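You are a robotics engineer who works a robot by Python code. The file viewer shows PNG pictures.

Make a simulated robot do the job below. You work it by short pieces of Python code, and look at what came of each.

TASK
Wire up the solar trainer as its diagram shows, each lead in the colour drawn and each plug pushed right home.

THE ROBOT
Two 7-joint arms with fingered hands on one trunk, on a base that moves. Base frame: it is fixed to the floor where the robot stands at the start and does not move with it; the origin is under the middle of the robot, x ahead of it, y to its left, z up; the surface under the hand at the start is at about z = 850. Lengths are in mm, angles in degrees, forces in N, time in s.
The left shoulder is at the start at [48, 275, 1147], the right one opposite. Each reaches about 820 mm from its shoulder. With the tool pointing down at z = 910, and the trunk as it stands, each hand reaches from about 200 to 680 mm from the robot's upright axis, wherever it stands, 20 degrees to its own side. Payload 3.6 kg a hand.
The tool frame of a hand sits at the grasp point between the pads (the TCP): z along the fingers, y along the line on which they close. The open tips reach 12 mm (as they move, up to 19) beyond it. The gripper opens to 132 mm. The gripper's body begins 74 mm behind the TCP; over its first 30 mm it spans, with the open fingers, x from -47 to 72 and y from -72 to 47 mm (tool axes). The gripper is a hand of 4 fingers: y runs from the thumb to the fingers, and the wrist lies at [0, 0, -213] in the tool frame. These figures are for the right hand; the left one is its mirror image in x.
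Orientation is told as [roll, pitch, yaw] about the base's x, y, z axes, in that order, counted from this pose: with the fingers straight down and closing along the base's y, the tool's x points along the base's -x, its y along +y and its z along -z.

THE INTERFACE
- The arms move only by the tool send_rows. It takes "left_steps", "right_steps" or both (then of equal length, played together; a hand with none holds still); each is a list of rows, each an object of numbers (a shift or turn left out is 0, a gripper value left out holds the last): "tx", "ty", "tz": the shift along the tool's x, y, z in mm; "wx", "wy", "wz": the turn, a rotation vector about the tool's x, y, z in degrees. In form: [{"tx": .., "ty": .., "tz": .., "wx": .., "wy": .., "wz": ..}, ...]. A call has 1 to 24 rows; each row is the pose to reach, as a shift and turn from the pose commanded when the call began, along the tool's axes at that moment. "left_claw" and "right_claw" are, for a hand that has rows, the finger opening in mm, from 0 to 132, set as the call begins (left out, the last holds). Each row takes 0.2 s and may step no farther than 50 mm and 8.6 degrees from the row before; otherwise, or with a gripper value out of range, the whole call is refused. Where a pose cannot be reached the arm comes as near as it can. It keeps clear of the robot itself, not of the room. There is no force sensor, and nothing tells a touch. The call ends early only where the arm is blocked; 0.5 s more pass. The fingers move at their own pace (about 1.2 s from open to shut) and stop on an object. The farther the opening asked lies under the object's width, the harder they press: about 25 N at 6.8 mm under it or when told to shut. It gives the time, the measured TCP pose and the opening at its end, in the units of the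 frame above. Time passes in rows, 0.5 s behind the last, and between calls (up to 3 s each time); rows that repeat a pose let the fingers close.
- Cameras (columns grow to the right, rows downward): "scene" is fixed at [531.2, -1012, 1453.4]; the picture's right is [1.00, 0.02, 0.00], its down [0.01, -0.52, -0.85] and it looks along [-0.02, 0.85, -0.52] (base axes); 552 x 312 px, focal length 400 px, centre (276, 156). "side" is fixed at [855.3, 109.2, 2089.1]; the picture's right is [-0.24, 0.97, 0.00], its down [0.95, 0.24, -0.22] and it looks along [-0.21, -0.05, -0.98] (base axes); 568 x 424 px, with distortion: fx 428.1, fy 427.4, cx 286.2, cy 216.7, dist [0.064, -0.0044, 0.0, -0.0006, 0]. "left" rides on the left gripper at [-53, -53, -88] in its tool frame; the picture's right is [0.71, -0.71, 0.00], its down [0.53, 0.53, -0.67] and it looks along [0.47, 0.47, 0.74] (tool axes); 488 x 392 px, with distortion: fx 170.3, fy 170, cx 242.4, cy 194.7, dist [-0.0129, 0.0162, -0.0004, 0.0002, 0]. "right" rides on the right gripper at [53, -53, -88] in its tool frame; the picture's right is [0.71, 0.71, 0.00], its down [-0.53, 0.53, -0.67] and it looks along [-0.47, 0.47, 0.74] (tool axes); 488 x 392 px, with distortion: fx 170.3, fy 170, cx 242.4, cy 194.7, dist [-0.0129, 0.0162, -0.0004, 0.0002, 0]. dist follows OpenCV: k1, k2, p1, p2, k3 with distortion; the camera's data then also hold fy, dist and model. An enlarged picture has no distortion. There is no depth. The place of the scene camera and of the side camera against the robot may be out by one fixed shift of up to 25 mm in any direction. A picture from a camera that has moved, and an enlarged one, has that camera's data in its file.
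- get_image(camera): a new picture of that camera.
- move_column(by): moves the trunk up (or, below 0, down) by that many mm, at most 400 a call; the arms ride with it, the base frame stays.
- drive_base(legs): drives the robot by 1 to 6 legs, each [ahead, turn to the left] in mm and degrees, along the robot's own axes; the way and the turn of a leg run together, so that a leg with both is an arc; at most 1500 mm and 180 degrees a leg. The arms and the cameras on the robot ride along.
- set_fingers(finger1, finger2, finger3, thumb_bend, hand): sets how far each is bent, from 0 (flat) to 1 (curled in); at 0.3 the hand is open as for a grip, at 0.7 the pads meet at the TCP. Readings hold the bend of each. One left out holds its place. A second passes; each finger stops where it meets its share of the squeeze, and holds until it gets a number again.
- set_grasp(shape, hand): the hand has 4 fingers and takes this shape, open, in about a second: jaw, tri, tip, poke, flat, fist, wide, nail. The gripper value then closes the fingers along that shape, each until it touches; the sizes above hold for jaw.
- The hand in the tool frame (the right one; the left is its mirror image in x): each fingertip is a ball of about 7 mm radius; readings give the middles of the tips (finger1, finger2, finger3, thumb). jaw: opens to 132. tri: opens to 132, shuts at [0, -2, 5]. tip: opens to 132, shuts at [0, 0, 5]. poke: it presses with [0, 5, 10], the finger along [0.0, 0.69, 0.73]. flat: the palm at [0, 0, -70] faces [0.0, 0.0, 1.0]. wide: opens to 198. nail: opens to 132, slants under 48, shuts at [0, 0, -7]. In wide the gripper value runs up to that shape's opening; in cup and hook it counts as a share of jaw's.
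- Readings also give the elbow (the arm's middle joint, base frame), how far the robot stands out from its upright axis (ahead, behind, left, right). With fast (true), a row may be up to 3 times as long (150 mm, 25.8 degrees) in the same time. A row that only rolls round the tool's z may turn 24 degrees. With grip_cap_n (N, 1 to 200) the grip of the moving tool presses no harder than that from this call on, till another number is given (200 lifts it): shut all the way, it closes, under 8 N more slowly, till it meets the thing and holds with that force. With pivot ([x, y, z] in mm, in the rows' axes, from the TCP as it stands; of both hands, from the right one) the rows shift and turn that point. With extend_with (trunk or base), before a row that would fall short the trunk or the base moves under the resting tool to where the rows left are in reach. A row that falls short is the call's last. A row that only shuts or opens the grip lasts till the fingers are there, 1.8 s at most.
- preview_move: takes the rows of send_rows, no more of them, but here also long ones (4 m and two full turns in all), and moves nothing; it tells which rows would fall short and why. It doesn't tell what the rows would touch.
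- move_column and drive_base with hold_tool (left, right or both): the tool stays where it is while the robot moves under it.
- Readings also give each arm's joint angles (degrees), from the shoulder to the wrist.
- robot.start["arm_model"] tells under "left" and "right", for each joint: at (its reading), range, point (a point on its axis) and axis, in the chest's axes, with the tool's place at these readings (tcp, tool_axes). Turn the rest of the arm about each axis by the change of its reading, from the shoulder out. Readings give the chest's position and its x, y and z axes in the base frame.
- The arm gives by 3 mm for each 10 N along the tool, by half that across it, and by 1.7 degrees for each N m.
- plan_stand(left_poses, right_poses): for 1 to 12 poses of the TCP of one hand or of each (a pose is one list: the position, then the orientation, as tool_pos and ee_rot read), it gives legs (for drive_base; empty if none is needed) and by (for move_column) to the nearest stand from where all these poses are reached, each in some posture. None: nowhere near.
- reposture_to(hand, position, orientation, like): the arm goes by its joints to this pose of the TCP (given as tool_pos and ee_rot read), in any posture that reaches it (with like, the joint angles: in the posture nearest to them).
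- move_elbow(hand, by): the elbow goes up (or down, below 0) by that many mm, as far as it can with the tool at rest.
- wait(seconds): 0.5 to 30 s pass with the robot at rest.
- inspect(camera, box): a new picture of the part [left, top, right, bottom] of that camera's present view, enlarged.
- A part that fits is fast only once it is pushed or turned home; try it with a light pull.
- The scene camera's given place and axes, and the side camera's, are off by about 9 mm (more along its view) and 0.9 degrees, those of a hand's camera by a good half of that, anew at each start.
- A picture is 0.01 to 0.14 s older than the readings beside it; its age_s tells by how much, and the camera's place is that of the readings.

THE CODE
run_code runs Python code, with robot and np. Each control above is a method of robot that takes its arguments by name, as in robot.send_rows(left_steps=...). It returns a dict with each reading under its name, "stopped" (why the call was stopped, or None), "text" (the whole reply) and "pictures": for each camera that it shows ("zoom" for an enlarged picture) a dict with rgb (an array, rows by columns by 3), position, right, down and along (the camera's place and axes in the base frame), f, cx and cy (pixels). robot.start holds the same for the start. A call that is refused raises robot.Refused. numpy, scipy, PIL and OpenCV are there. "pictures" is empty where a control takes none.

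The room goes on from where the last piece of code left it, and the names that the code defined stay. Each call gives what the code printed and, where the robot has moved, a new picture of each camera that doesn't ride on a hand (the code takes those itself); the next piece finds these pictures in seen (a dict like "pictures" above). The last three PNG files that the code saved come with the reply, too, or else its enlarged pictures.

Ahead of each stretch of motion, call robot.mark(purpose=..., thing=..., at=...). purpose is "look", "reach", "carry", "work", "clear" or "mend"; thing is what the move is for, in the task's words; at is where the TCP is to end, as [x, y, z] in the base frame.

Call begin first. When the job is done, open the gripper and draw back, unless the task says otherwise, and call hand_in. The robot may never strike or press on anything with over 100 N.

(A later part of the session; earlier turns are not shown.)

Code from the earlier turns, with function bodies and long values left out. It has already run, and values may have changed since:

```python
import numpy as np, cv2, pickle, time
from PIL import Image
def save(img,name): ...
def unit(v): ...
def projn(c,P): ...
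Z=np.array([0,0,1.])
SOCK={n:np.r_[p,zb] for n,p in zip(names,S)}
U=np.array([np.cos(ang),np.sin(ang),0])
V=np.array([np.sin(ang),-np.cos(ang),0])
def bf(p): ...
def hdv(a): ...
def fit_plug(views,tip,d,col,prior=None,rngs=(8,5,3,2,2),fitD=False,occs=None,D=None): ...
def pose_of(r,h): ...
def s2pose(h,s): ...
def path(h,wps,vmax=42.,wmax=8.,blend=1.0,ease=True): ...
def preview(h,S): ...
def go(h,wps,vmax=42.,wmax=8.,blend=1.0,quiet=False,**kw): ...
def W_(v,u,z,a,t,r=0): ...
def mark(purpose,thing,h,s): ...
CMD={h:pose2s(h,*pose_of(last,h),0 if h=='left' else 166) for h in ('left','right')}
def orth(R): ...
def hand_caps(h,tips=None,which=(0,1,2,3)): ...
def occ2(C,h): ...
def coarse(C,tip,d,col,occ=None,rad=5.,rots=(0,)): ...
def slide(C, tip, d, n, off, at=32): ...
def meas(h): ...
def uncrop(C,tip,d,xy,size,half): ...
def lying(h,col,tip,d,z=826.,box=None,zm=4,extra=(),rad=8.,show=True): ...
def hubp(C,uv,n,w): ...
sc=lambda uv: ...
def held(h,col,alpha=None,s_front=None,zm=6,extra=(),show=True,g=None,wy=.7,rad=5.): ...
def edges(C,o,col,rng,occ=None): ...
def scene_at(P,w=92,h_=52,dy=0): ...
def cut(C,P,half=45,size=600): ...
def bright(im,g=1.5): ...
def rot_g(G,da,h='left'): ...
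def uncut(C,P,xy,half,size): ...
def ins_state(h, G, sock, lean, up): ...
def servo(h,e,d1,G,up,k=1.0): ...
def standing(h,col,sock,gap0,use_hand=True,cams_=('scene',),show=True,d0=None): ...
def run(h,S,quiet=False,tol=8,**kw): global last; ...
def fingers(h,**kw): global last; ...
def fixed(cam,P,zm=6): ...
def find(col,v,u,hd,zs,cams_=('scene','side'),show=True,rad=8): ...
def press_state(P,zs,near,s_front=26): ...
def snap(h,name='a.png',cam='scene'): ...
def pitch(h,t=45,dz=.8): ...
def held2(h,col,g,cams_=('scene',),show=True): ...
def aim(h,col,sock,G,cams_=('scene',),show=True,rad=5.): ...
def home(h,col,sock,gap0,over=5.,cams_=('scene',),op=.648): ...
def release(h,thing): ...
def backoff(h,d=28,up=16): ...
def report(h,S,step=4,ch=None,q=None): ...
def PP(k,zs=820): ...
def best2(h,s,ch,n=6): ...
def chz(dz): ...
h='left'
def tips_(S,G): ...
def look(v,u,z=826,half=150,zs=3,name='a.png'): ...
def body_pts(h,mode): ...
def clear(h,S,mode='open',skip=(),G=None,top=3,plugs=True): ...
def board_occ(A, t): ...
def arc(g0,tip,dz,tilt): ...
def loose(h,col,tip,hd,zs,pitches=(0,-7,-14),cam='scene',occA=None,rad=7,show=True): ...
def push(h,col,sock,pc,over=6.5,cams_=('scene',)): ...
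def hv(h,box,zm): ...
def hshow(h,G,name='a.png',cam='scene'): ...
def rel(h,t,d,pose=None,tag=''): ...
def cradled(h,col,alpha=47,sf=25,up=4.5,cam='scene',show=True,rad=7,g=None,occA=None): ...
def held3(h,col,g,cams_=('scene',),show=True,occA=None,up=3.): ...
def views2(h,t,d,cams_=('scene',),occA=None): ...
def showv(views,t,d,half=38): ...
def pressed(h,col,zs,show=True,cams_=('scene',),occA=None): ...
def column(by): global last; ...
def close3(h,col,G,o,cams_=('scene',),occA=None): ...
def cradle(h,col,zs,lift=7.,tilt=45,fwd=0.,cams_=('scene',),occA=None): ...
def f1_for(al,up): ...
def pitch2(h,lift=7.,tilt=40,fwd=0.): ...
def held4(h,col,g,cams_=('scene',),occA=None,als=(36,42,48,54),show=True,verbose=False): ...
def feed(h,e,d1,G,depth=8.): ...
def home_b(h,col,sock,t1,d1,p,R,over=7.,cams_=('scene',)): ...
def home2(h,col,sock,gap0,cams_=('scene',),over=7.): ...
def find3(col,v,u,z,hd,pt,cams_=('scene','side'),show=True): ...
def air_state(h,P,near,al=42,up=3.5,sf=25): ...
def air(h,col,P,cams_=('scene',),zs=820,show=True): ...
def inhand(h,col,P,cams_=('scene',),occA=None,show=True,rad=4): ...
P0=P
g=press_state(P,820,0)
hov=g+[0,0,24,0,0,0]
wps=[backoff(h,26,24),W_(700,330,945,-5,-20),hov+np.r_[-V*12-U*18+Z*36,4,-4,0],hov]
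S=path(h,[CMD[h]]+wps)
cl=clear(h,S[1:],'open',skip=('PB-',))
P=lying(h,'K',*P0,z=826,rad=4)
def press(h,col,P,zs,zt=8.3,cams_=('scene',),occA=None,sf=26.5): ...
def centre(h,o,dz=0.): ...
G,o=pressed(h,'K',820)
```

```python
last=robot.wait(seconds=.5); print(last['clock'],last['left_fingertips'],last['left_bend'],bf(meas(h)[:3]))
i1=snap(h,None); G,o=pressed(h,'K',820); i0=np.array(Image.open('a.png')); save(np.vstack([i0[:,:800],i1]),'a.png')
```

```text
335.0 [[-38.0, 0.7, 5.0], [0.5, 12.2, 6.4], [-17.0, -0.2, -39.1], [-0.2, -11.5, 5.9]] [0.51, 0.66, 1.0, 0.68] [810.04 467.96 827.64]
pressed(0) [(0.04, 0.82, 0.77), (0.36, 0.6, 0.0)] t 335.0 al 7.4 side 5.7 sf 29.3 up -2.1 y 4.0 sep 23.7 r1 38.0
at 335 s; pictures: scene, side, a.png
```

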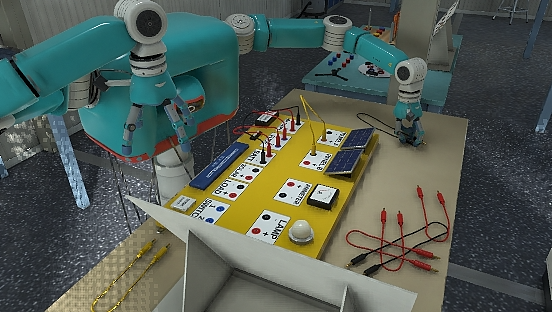

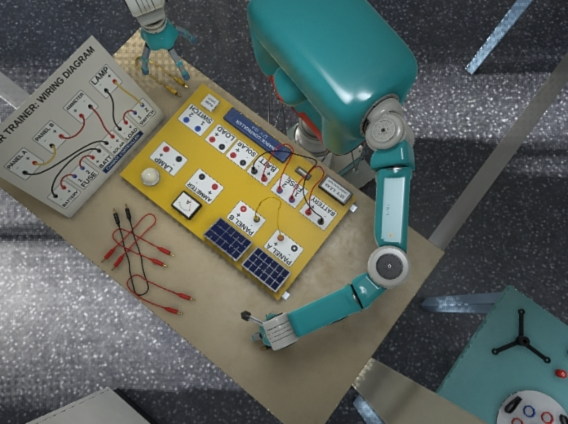

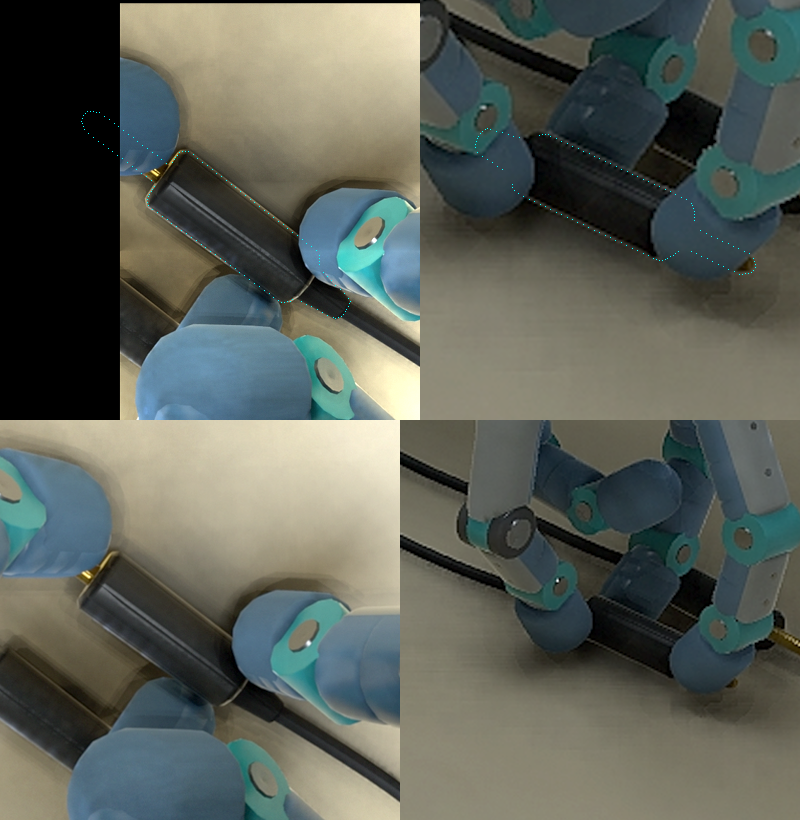

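```python
def low(h,col,P,zs,cams_=('scene',),occA=None,rad=5,show=True):
    views,occs=views2(h,*P,cams_,occA); B=views[0]
    if True:
        box=[184,100,282,222] if h=='left' else [203,100,301,222]
        B=hv(h,box,4.9); views[0]=B; occs[0]=occ2(B,h)
    t0,d0=coarse(B,P[0],P[1],col,occs[0],rad=rad,rots=(-9,-6,-3,0,3,6,9)); t0=slide(B,t0,d0,Z,zs+6)
    t1,d1,q=fit_plug([B],t0,d0,col,prior=lambda t,d_:[(t[2]-d_[2]*32-zs-6)/.3,d_[2]/.01],occs=occs[:1],rngs=(6,4,3,2))
    G,o=rel(h,t1,d1,tag='low %s moved %s'%(q,bf(t1-P[0]).round(1))); print('   pin y at finger 1: %.1f'%(G[0]-G[1]*6)[1])
    if show: showv(views,t1,d1,42)
    return t1,d1
mark('mend','black lead for PANEL A - to SOLAR -',h,CMD[h])
fingers(h,finger2=.645,thumb_bend=.645)
p,R=pose_of(last,h); dd=R@G[1]; P=(np.r_[(p+R@G[0])[:2],826],unit([dd[0],dd[1],0]))
hov=press_state(P,820,CMD[h][3],26)+[0,0,12,0,0,0]; hov[:2]+=(CMD[h]-meas(h))[:2]*.8
run(h,[CMD[h]+[0,0,11,0,0,0],hov+[0,0,2,0,0,0],hov])
P=low(h,'K',P,820)
```

```text
t 336.4 f1 r 38.0 z 5.0 | f2 17.6 z 4.8 | th -16.3 z 4.5 [0.51, 0.63, 1.0, 0.64]
t 337.3 at [814.8 471.1 840. ] [-26.5   4.9  -0.3] err [-0.1  1.5 -0.7] q [ 70  67 -71  64 -86  76 -91]
low [(0.59, 0.48, 0.62)] moved [-0.3  0.1 -0.3] t 337.3 al 4.8 side 0.5 sf 26.9 up -15.4 y -1.9 sep 33.5 r1 38.0
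   pin y at finger 1: -1.2
at 337 s; pictures: scene, side, a.png
```

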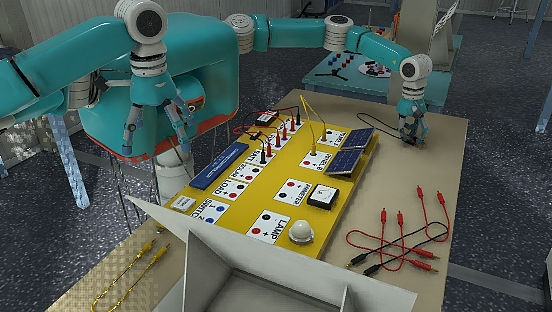

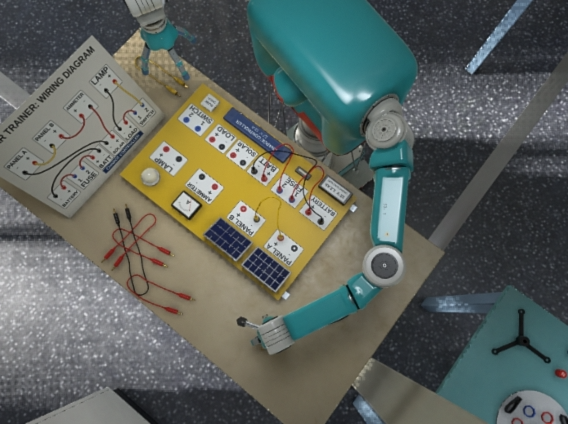

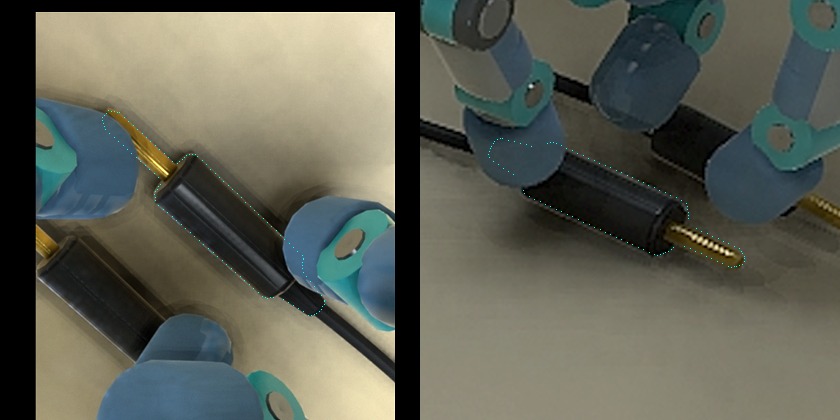

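```python
def press_cradle(h,col,P,zs,zt=8.3,cams_=('scene',),occA=None,sf=26.,b=.678):
    tgt=press_state(P,zs,CMD[h][3],sf); err=(CMD[h]-meas(h))[:3]; tgt[:2]+=err[:2]; tgt[2]=zs+zt+np.clip(err[2],-2.5,2.5)*.85
    a=tgt.copy(); a[2]+=7.5
    run(h,[a,a*.5+tgt*.5,tgt])
    fingers(h,finger2=b,thumb_bend=b)
    return pressed(h,col,zs,cams_=cams_,occA=occA)
G,o=press_cradle(h,'K',P,820)
```

```text
t 338.2 at [814.1 469.1 828.4] [-26.    4.9  -0.3] err [-0.3  1.1 -0.5] q [ 69  66 -72  64 -87  75 -90]
t 339.5 f1 r 36.0 z 3.5 | f2 12.3 z 3.9 | th -12.3 z 5.4 [0.53, 0.67, 1.0, 0.67]
pressed(14) [(0.38, 0.44, 0.95), (0.17, 0.34, 0.0)] t 339.5 al 19.6 side 0.0 sf 23.4 up 2.1 y 0.7 sep 24.6 r1 36.0
at 340 s; pictures: scene, side, a.png
```

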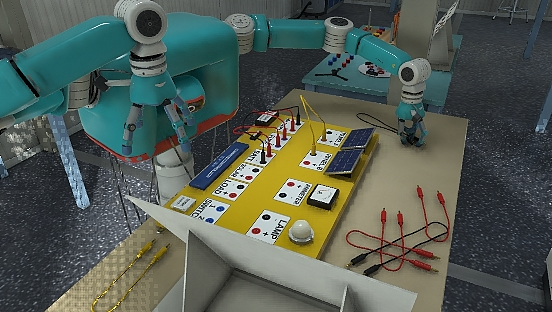

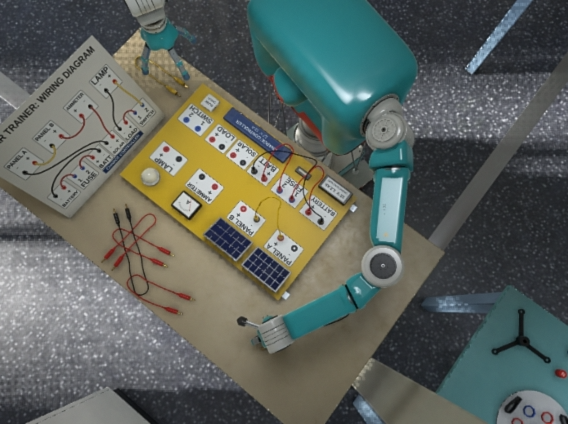

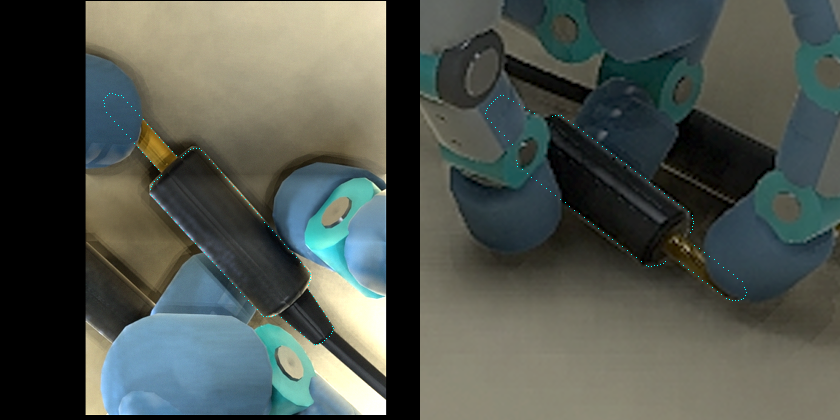

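```python
pitch2(h,8,37); G,o=held4(h,'K',rot_g(G,17,h),als=(28,34,40),verbose=True)
```

```text
t 341.5 at [814.  469.3 835.3] [-25.9  37.   -0.2] err [-0.4  1.2 -1.6] q [ 53  84 -67  92 -98  34 -75]
  28 3.78 [(0.48, 0.64, 0.65), (1.0, 0.57, 0.0)] t 341.5 al 30.5 side -0.1 sf 23.0 up 1.1 y 1.3 sep 25.0 r1 38.2
  34 4.41 [(0.52, 0.78, 0.94), (1.0, 0.66, 0.0)] t 341.5 al 31.6 side 0.4 sf 23.4 up 1.7 y 1.0 sep 25.0 r1 38.2
  40 4.39 [(0.49, 0.78, 0.94), (1.0, 0.66, 0.0)] t 341.5 al 31.7 side 0.5 sf 23.4 up 1.8 y 1.0 sep 25.0 r1 38.2
grip [(0.52, 0.78, 0.94), (1.0, 0.66, 0.0)] t 341.5 al 31.6 side 0.4 sf 23.4 up 1.7 y 1.0 sep 25.0 r1 38.2
at 342 s; pictures: scene, side, a.png
```

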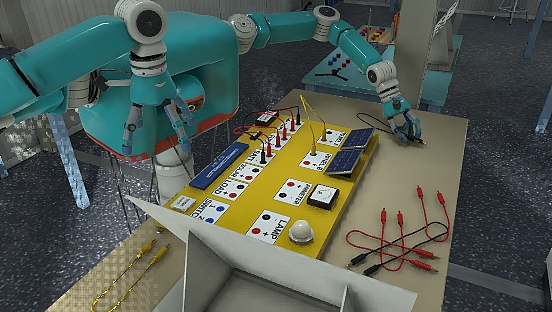

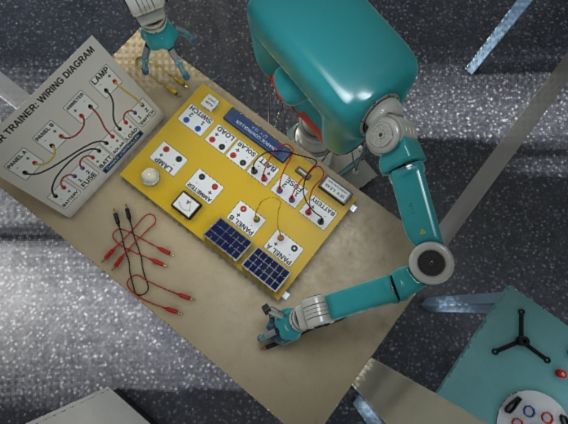

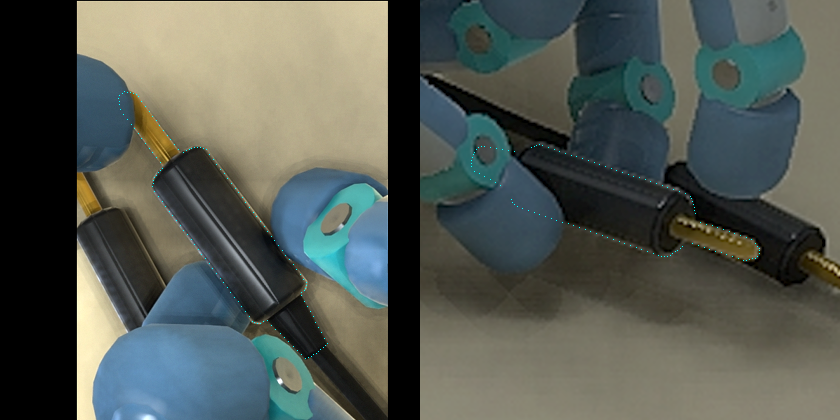

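```python
s=CMD[h]+[0,0,-4.5,0,7.5,0]; run(h,[CMD[h]*.5+s*.5,s]); G,o=held4(h,'K',rot_g(G,6,h),als=(34,40,46),verbose=True)
```

```text
t 342.3 at [814.1 471.3 830.6] [-25.9  44.3  -0.3] err [-0.3  3.3 -1.8] q [  49   85  -66   95 -107   24  -68]
  34 3.68 [(0.8, 0.79, 0.54), (0.67, 0.4, 0.0)] t 342.3 al 38.3 side -0.3 sf 23.6 up 0.8 y 1.4 sep 25.0 r1 38.2
  40 3.75 [(0.81, 0.81, 0.51), (0.67, 0.42, 0.0)] t 342.3 al 38.4 side -0.2 sf 23.6 up 0.7 y 1.4 sep 25.0 r1 38.2
  46 3.57 [(0.81, 0.81, 0.46), (0.62, 0.36, 0.0)] t 342.3 al 38.6 side -0.2 sf 23.7 up 0.6 y 1.5 sep 25.0 r1 38.2
grip [(0.81, 0.81, 0.51), (0.67, 0.42, 0.0)] t 342.3 al 38.4 side -0.2 sf 23.6 up 0.7 y 1.4 sep 25.0 r1 38.2
at 342 s; pictures: scene, side, a.png
```

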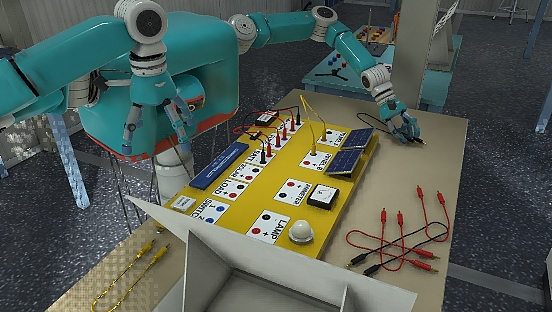

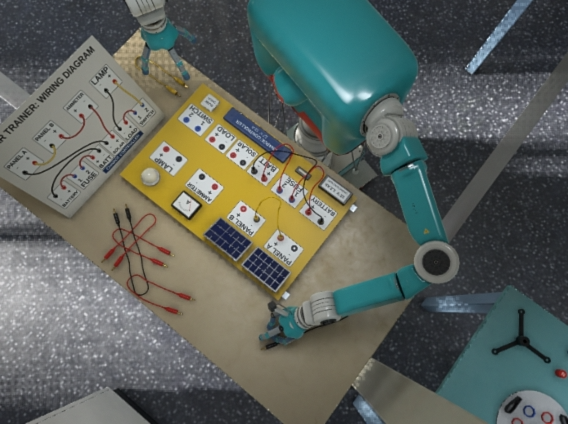

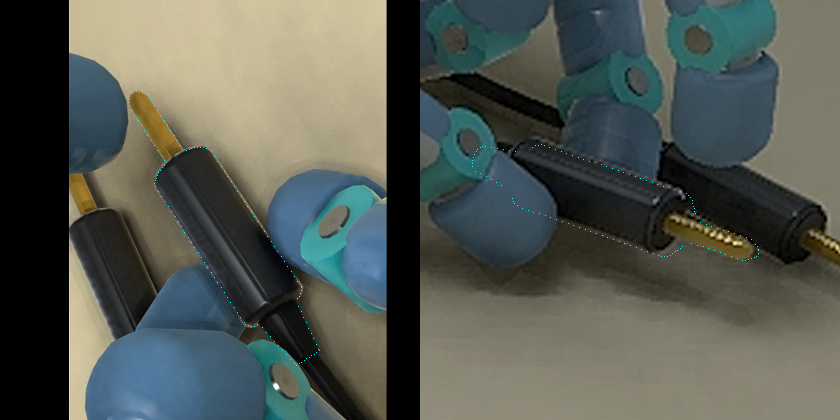

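```python
fingers(h,finger1=.61); fingers(h,finger2=.684,thumb_bend=.684); G,o=held4(h,'K',rot_g(G,3,h),als=(36,42,48),verbose=True); _=held3(h,'K',G,show=False)
```

```text
t 343.1 f1 r 23.3 z 5.0 | f2 12.7 z 6.0 | th -12.3 z 5.4 [0.6, 0.66, 1.0, 0.67]
t 344.2 f1 r 21.8 z 4.7 | f2 10.1 z 6.3 | th -10.3 z 4.8 [0.61, 0.67, 1.0, 0.68]
  36 1.65 [(0.41, 0.22, 0.05), (0.6, 0.24, 0.0)] t 344.2 al 35.7 side -4.7 sf 21.0 up 1.1 y 1.2 sep 20.4 r1 21.8
  42 2.91 [(0.58, 0.46, 0.47), (0.64, 0.42, 0.13)] t 344.2 al 43.4 side -1.0 sf 23.6 up 1.1 y 1.3 sep 20.4 r1 21.8
  48 2.28 [(0.46, 0.43, 0.35), (0.5, 0.27, 0.06)] t 344.2 al 44.7 side -0.2 sf 24.3 up 0.9 y 1.3 sep 20.4 r1 21.8
grip [(0.58, 0.46, 0.47), (0.64, 0.42, 0.13)] t 344.2 al 43.4 side -1.0 sf 23.6 up 1.1 y 1.3 sep 20.4 r1 21.8
grip [(0.52, 0.49, 0.48)] t 344.2 al 43.7 side -0.7 sf 23.8 up 1.0 y 1.3 sep 20.4 r1 21.8
at 344 s; pictures: scene, side, a.png
```

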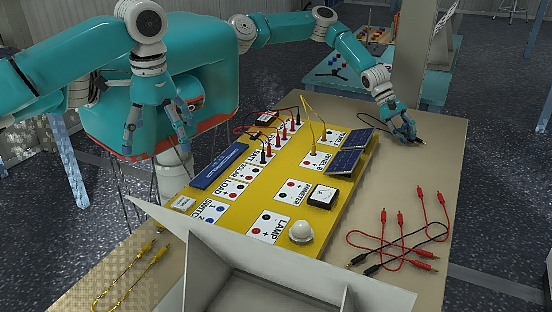

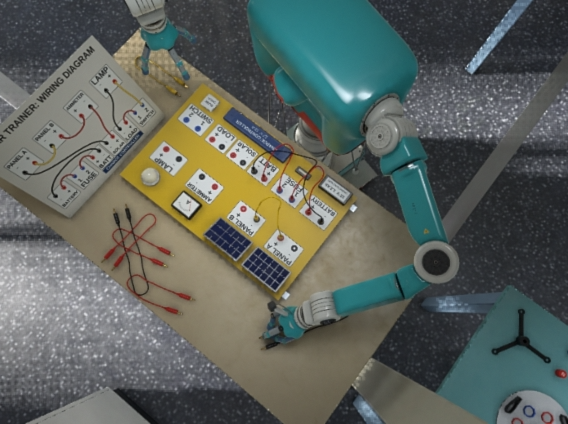

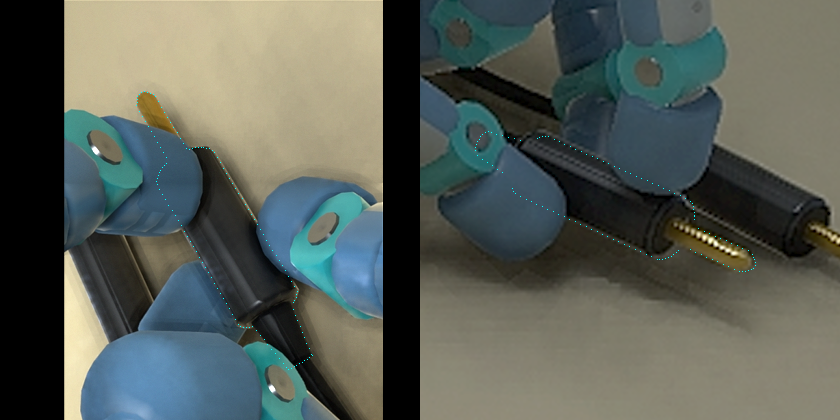

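```python
for ln in (0,12,25,40):
    s=ins_state(h,G,'PA-',ln,8); s0=s.copy(); s0[:3]=SOCK['PA-']+Z*36; s0[5]=0; print(ln,clear(h,[s,s-[0,0,15,0,0,0],s0],'open',skip=('board','table'),top=2))
hs=ins_state(h,G,'PA-',20,8)
wps=[W_(806,470,880,-22,28),W_(725,445,942,-2,-15),W_(630,395,940,18,-44),hs+[0,0,22,0,0,0],hs]
S=path(h,[CMD[h]]+wps,vmax=36); _=report(h,S,0); cl=clear(h,S[1:],'grip',G=G,top=4); print(preview(h,S),cl)
assert cl[0][0]>5
mark('carry','black lead to PANEL A -',h,hs)
go(h,wps,vmax=36)
e,d1,G,views=aim(h,'K','PA-',G); _=rel(h,SOCK['PA-']+e,d1)
look(720,480,half=190,name='b.png')
```

```text
0 [(-4.5, 'pan0', 1, 'c1'), (6.8, 'PA+', 1, 'c10')]
12 [(-4.0, 'pan0', 1, 'c1'), (9.2, 'pan2', 1, 'cam')]
25 [(-2.4, 'pan0', 1, 'c0'), (9.2, 'pan2', 1, 'cam')]
40 [(6.5, 'pan0', 1, 'c0'), (9.2, 'pan2', 1, 'cam')]
rows 16 max err 0.0 min margin 14
every row is in reach [(8.0, 'board', 14, 'pin'), (18.0, 'pan0', 14, 'c0'), (23.4, 'PA+', 14, 'c11'), (24.2, 'pan2', 14, 'cam')]
t 348.0 at [589.9 374.6 897. ] [ 19.9 -46.8   1.2] err [ 0.5  0.9 -0.7] q [ 70  71 -75  86 -47 100 -28]
t 348.0 pnp [ 0.4 -0.5  0.5] 7 | tip-socket [-0.12  0.1   7.38] lean [-3.6 -0.4] [(0.41, 0.35, 0.36), (0.95, 0.52, 0.75)] | in hand [-29.5   0.3  31.7] shift [ 0.2 -0.3 -0.3] off [-2.2  0.9 -2.1]
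 t 348.0 al 46.7 side -0.4 sf 24.2 up 2.3 y 0.5 sep 19.8 r1 21.8
at 348 s; pictures: scene, side, a.png, b.png
```

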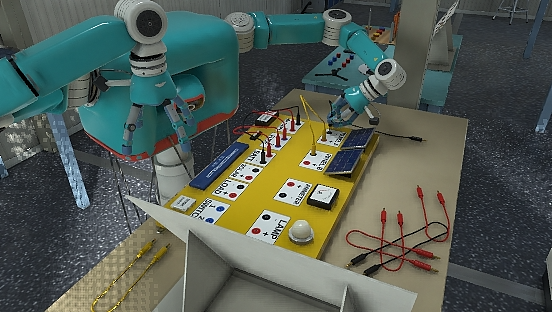

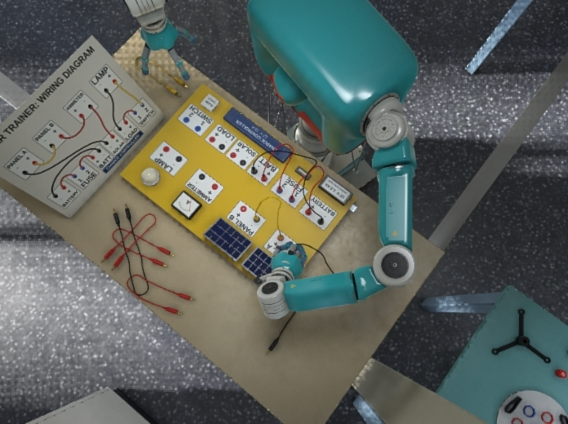

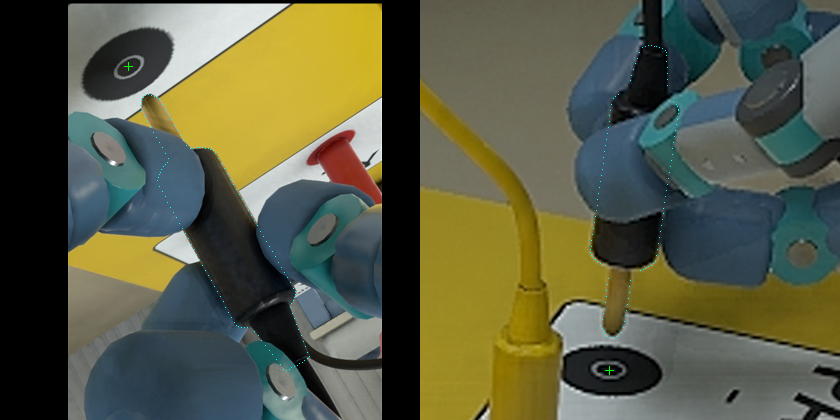

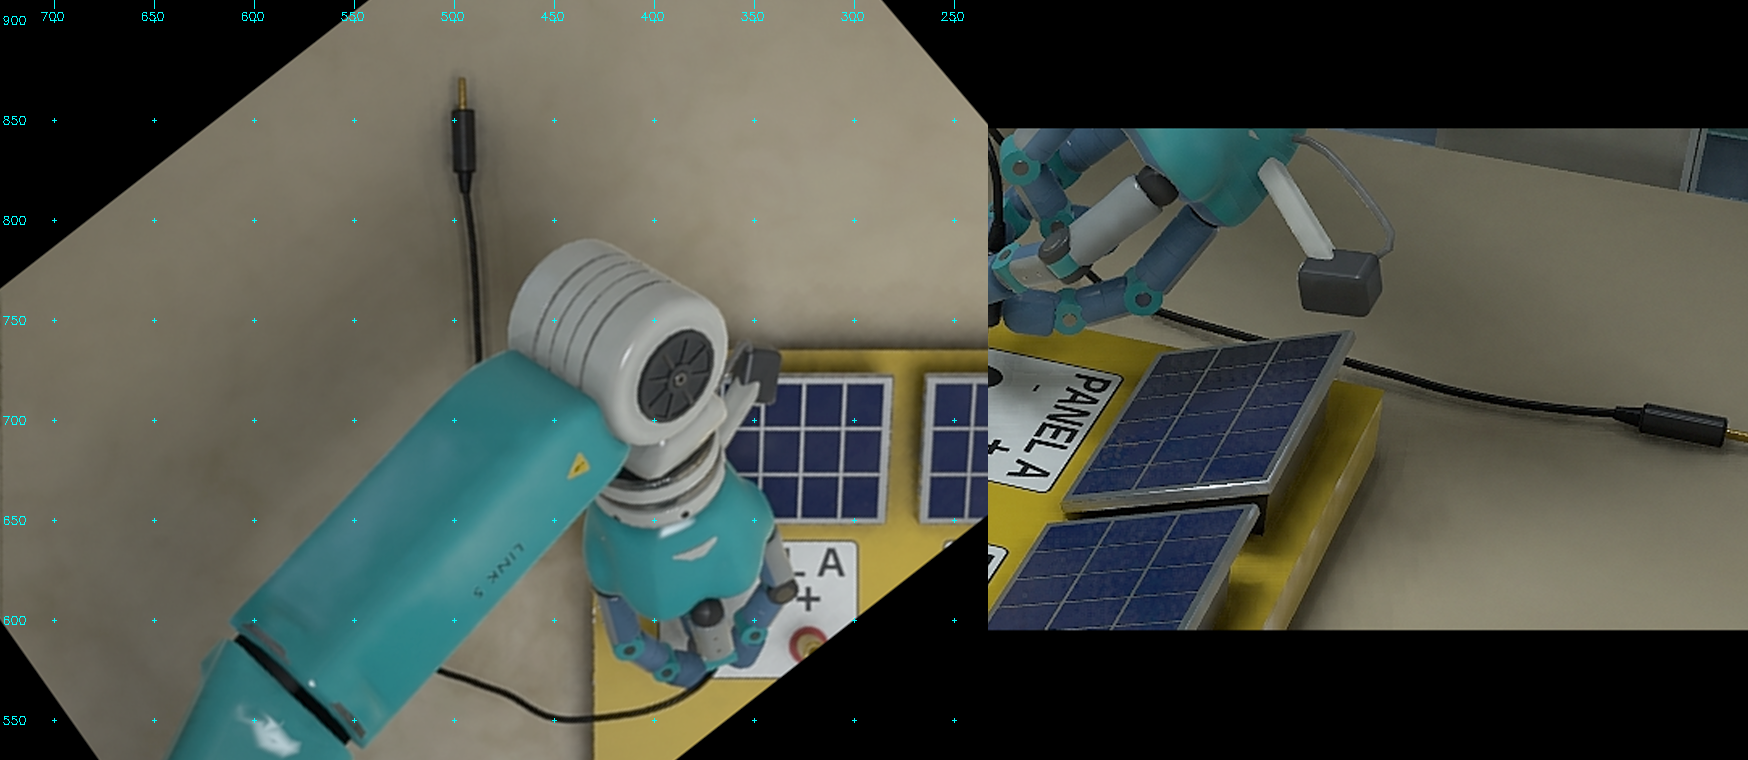

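```python
mark('work','black plug into PANEL A -',h,hs-[0,0,15,0,0,0])
feed(h,e,d1,G,depth=7.5); t1,d1,gap,_=standing(h,'K','PA-',10)
assert gap<11.7
gap=home2(h,'K','PA-',gap)
P=find('K',871,496,2,820)
```

```text
t 349.4 at [587.2 374.3 882.4] [ 19.9 -43.3   0.3] err [ 0.1  1.  -0.3] q [ 69  72 -75  89 -50  96 -28]
t 349.4 PA- gap 11.29 lean [ 1.41 -0.63] [(0.1, 0.37, 0.32), (0.58, 0.45, 0.75)] pinch rel. socket [-2.31 -1.71 33.8 ]
t 350.2 f1 r 29.9 z 5.7 | f2 16.8 z 5.1 | th -18.2 z 5.2 [0.56, 0.64, 1.0, 0.63]
t 350.2 PA- gap 11.27 lean [ 2.31 -0.78] [(0.3, 0.74, 0.21), (0.47, 0.42, 0.12)] pinch rel. socket [-2.53 -1.56 32.64]
t 351.0 PA- gap 11.01 lean [ 2.28 -0.6 ] [(0.28, 0.76, 0.59), (0.63, 0.69, 0.12)] pinch rel. socket [ 0.2  -0.06 49.89]
tips off the shoulder place [-1.59  0.33  0.12]
t 351.9 f1 r 29.9 z 5.7 | f2 9.5 z 6.0 | th -7.6 z 4.2 [0.56, 0.69, 1.0, 0.69]
t 354.2 at [590.4 373.8 888.1] [ 20.  -43.2   0.2] err [-0.3 -0.9 -1.3] q [ 69  72 -74  89 -50  97 -27]
t 354.2 PA- gap 0.26 lean [ 3.5  -0.35] [(0.0, 0.57, 0.06), (0.0, 0.58, 0.0)] pinch rel. socket [ 1.01 -0.91 38.99]
found tip [871.37 494.11 825.87] heading 1.8 pitch 0.0 mid z 825.9 [(0.96, 1.0, 0.89), (0.93, 1.0, 0.9)]
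at 354 s; pictures: scene, side, a.png, b.png
```

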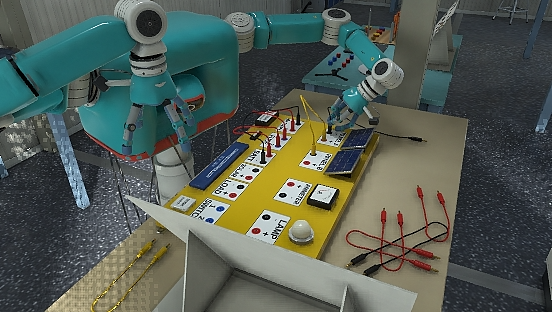

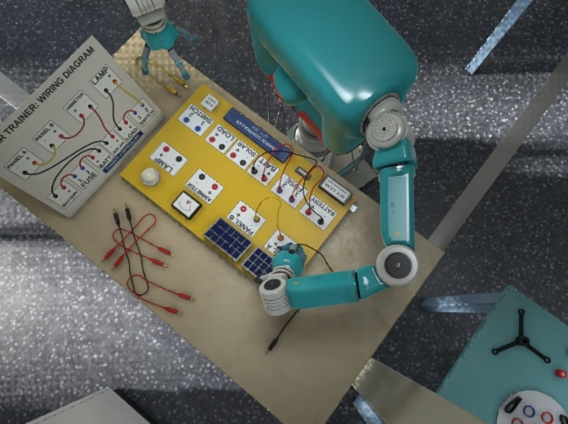

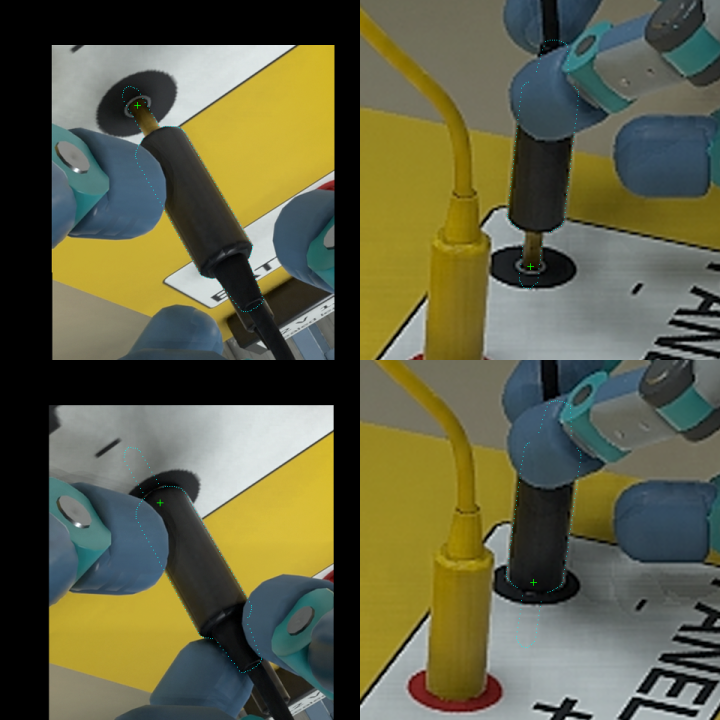

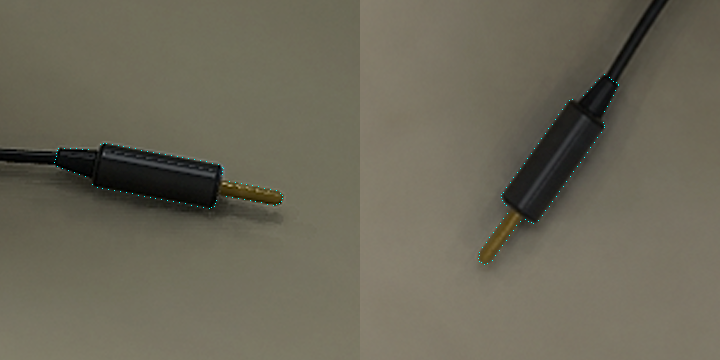

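```python
def foot(h,sock,name='a.png',ref=()):
    ims=[]
    if h:
        C0=dict(robot.get_image(camera=h)['pictures'][h]); c=projn(C0,SOCK[sock]+Z*10); B=hv(h,[c[0]-40,c[1]-33,c[0]+40,c[1]+33],6); ims.append(bright(cut(B,SOCK[sock]+Z*5,14,420),1.3))
    for s_ in (sock,)+tuple(ref):
        A=fixed('scene',SOCK[s_]+Z*20); ims.append(bright(cut(A,SOCK[s_]+Z*5,14,420),1.8))
    save(np.hstack(ims),name)
foot(h,'PA-',ref=('BATT-',))
```

```text
at 354 s; pictures: a.png
```

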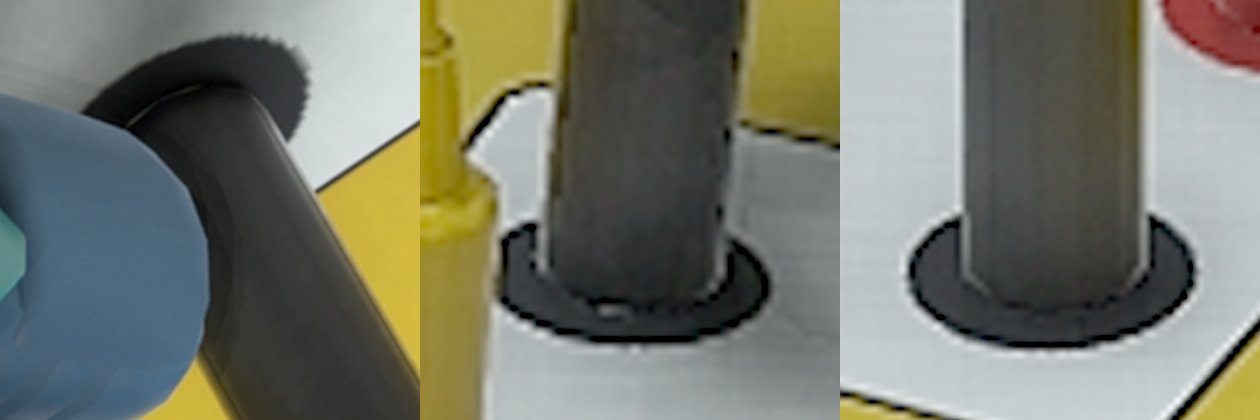

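```python
def repush(h,d=10.):
    s=CMD[h].copy(); dn=np.r_[0,0,1.,0,0,0]
    run(h,[s-dn*d*.4,s-dn*d*.75,s-dn*d,s-dn*d,s-dn*d,s],tol=14)
repush(h,10.); t1,d1,gap,_=standing(h,'K','PA-',0.3); foot(h,'PA-',ref=('BATT-',))
```

```text
t 355.9 at [590.2 375.1 889.6] [ 20.  -43.3  -0.1] err [-0.5  0.4  0.2] q [ 71  73 -77  89 -48  96 -28]
t 355.9 PA- gap 0.13 lean [ 2.65 -0.4 ] [(0.0, 0.58, 0.01), (0.0, 0.55, 0.0)] pinch rel. socket [ 0.2   0.07 38.81]
at 356 s; pictures: scene, side, a.png
```

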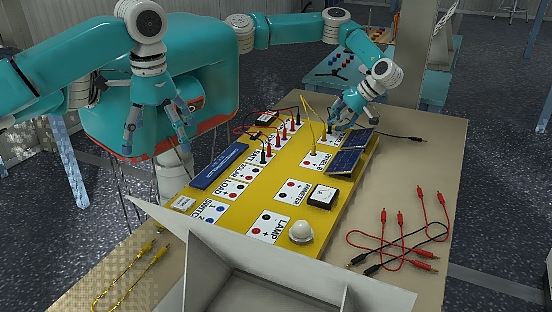

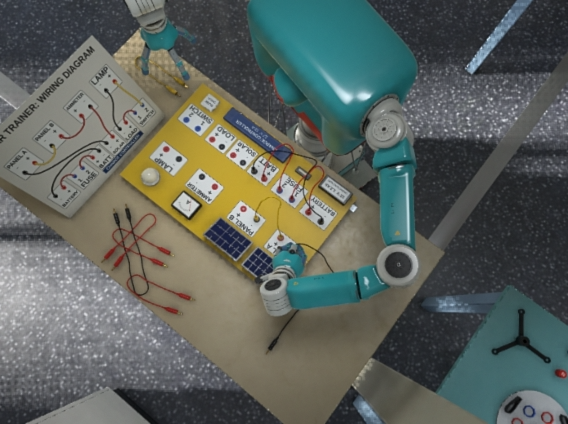

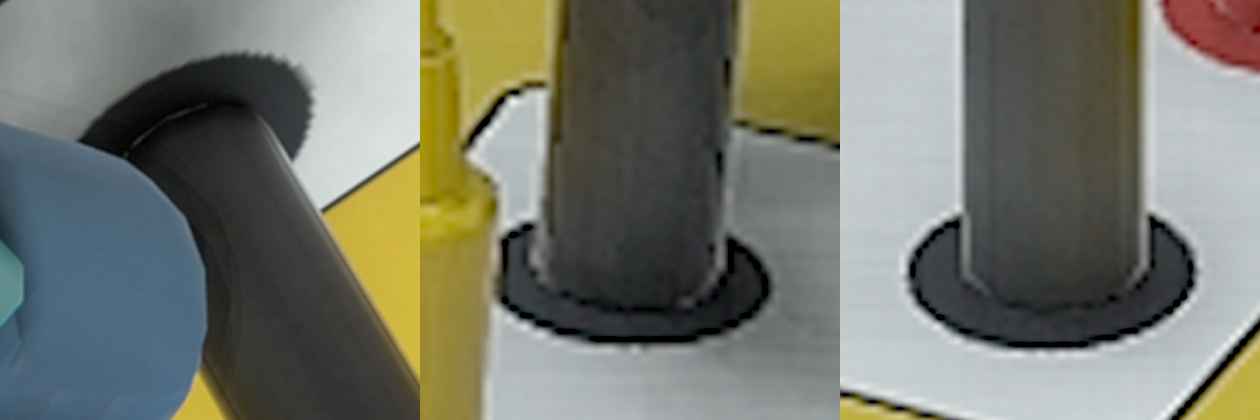

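```python
def flat(P,zs=820): return (np.r_[P[0][:2],zs+6],unit([P[1][0],P[1][1],0]))
P=flat(P); g=press_state(P,820,0); hov=g+np.r_[-U*1.+Z*13,0,0,0]
wps=[backoff(h,24,26),W_(720,450,935,10,-18),hov+np.r_[-V*8+Z*32,0,-2,0],hov]
S=path(h,[CMD[h]]+wps); _=report(h,S,0); cl=clear(h,S[1:],'open',skip=('PA-',)); print(preview(h,S),cl)
assert cl[0][0]>6
release(h,'black plug in PANEL A -')
mark('reach','other plug of the black lead, for SOLAR -',h,hov)
go(h,wps)
P=low(h,'K',P,820)
```

```text
rows 9 max err 0.0 min margin 17
every row is in reach [(14.7, 'table', 7, 'c5'), (17.1, 'pan1', 0, 'c2'), (18.5, 'pan2', 0, 'c1')]
t 356.7 f1 r 38.0 z 5.1 | f2 16.6 z 4.5 | th -16.2 z 3.9 [0.51, 0.65, 1.0, 0.64]
t 359.0 at [828.9 492.6 839.9] [1.6 4.5 0. ] err [-0.5  0.9 -1.8] q [ 73  65 -76  58 -86  76 -67]
low [(0.41, 0.46, 0.31)] moved [-1.2 -0.2 -0.3] t 359.0 al 4.6 side 0.4 sf 25.8 up -15.4 y -0.4 sep 32.8 r1 38.0
   pin y at finger 1: 0.1
at 359 s; pictures: scene, side, a.png
```

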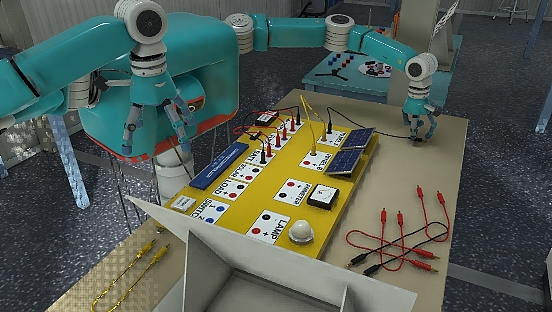

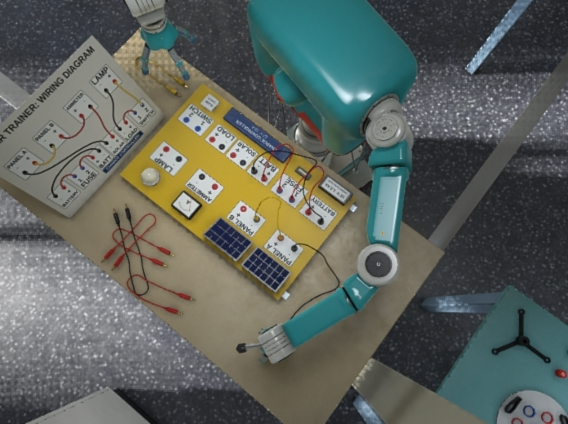

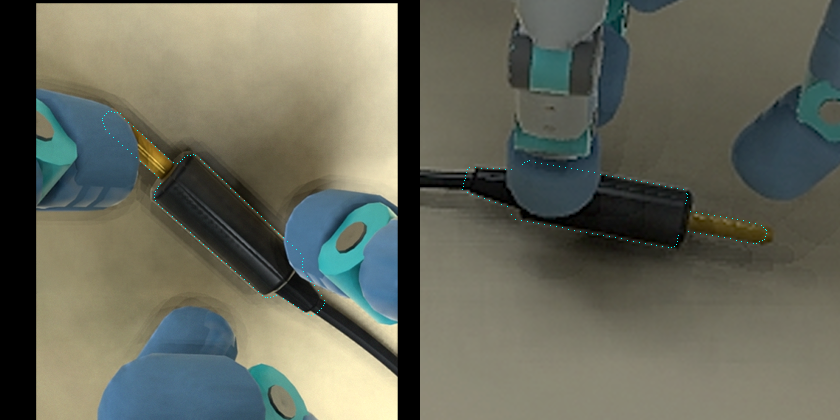

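```python
def press_cradle(h,col,P,zs,zt=8.0,cams_=('scene',),occA=None,sf=27.,b=.678,tilt=5.8):
    tgt=press_state(P,zs,CMD[h][3],sf); err=(CMD[h]-meas(h)); tgt[:2]+=err[:2]; tgt[2]=zs+zt+np.clip(err[2],-2.5,2.5)*.8; tgt[4]=tilt+np.clip(err[4],-.5,.5)*.7
    a=tgt.copy(); a[2]+=7.5
    run(h,[a,a*.5+tgt*.5,tgt])
    fingers(h,finger2=b,thumb_bend=b)
    return pressed(h,col,zs,cams_=cams_,occA=occA)
G,o=press_cradle(h,'K',P,820)
```

```text
t 360.1 at [827.3 492.  828.5] [2.1 6.  0.2] err [-0.4  0.4 -0.9] q [ 72  66 -78  60 -86  72 -64]
t 361.3 f1 r 36.9 z 6.4 | f2 12.2 z 5.1 | th -11.7 z 5.9 [0.51, 0.67, 1.0, 0.67]
pressed(14) [(0.02, 0.44, 0.86), (0.44, 0.47, 0.0)] t 361.3 al 20.3 side 0.6 sf 28.1 up 3.7 y 0.5 sep 23.9 r1 36.9
at 361 s; pictures: scene, side, a.png
```

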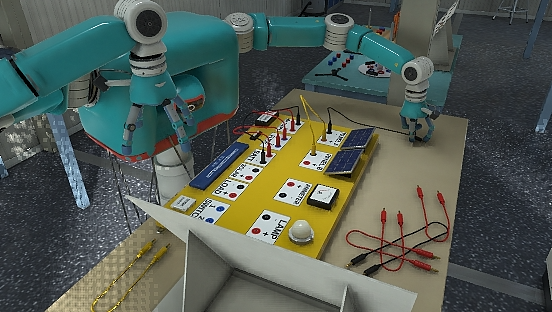

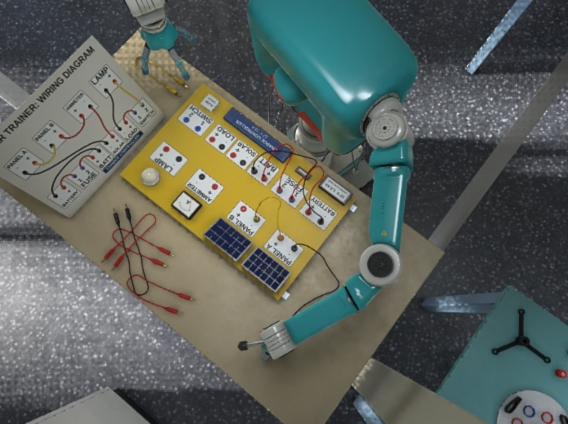

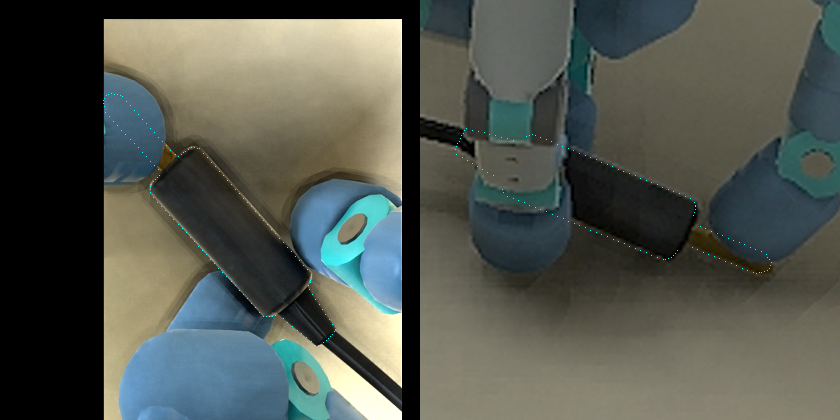

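```python
pitch2(h,4.,43); G,o=held4(h,'K',rot_g(G,19,h),als=(34,40,46))
assert o['up']>.6 and o['al']>35 and o['sf']<30
fingers(h,finger1=.61); G,o=held4(h,'K',rot_g(G,max(0,44-o['al']),h),als=(40,45,50),show=False)
assert o['up']>.4
fingers(h,finger2=.683,thumb_bend=.683); G,o=held4(h,'K',G,als=(40,45,50))
```

```text
t 362.9 at [827.2 492.1 831.9] [ 2.2 42.9  0.1] err [-0.5  0.6 -1.6] q [  59   82  -77   98 -137   43  -16]
grip [(0.82, 0.63, 0.31), (1.0, 0.77, 0.0)] t 362.9 al 41.6 side -1.0 sf 26.9 up 3.8 y 0.6 sep 23.9 r1 38.2
t 363.8 f1 r 22.2 z 5.4 | f2 12.2 z 5.1 | th -11.7 z 5.9 [0.6, 0.67, 1.0, 0.67]
grip [(0.25, 0.43, 0.09), (0.62, 0.38, 0.0)] t 363.8 al 44.6 side -0.2 sf 21.8 up 1.8 y 0.9 sep 23.9 r1 22.2
t 365.1 f1 r 22.2 z 5.4 | f2 10.2 z 5.9 | th -10.6 z 6.2 [0.61, 0.68, 1.0, 0.68]
grip [(0.43, 0.41, 0.01), (0.73, 0.44, 0.0)] t 365.1 al 45.7 side -1.3 sf 24.0 up 1.9 y 1.3 sep 20.8 r1 22.2
at 365 s; pictures: scene, side, a.png
```

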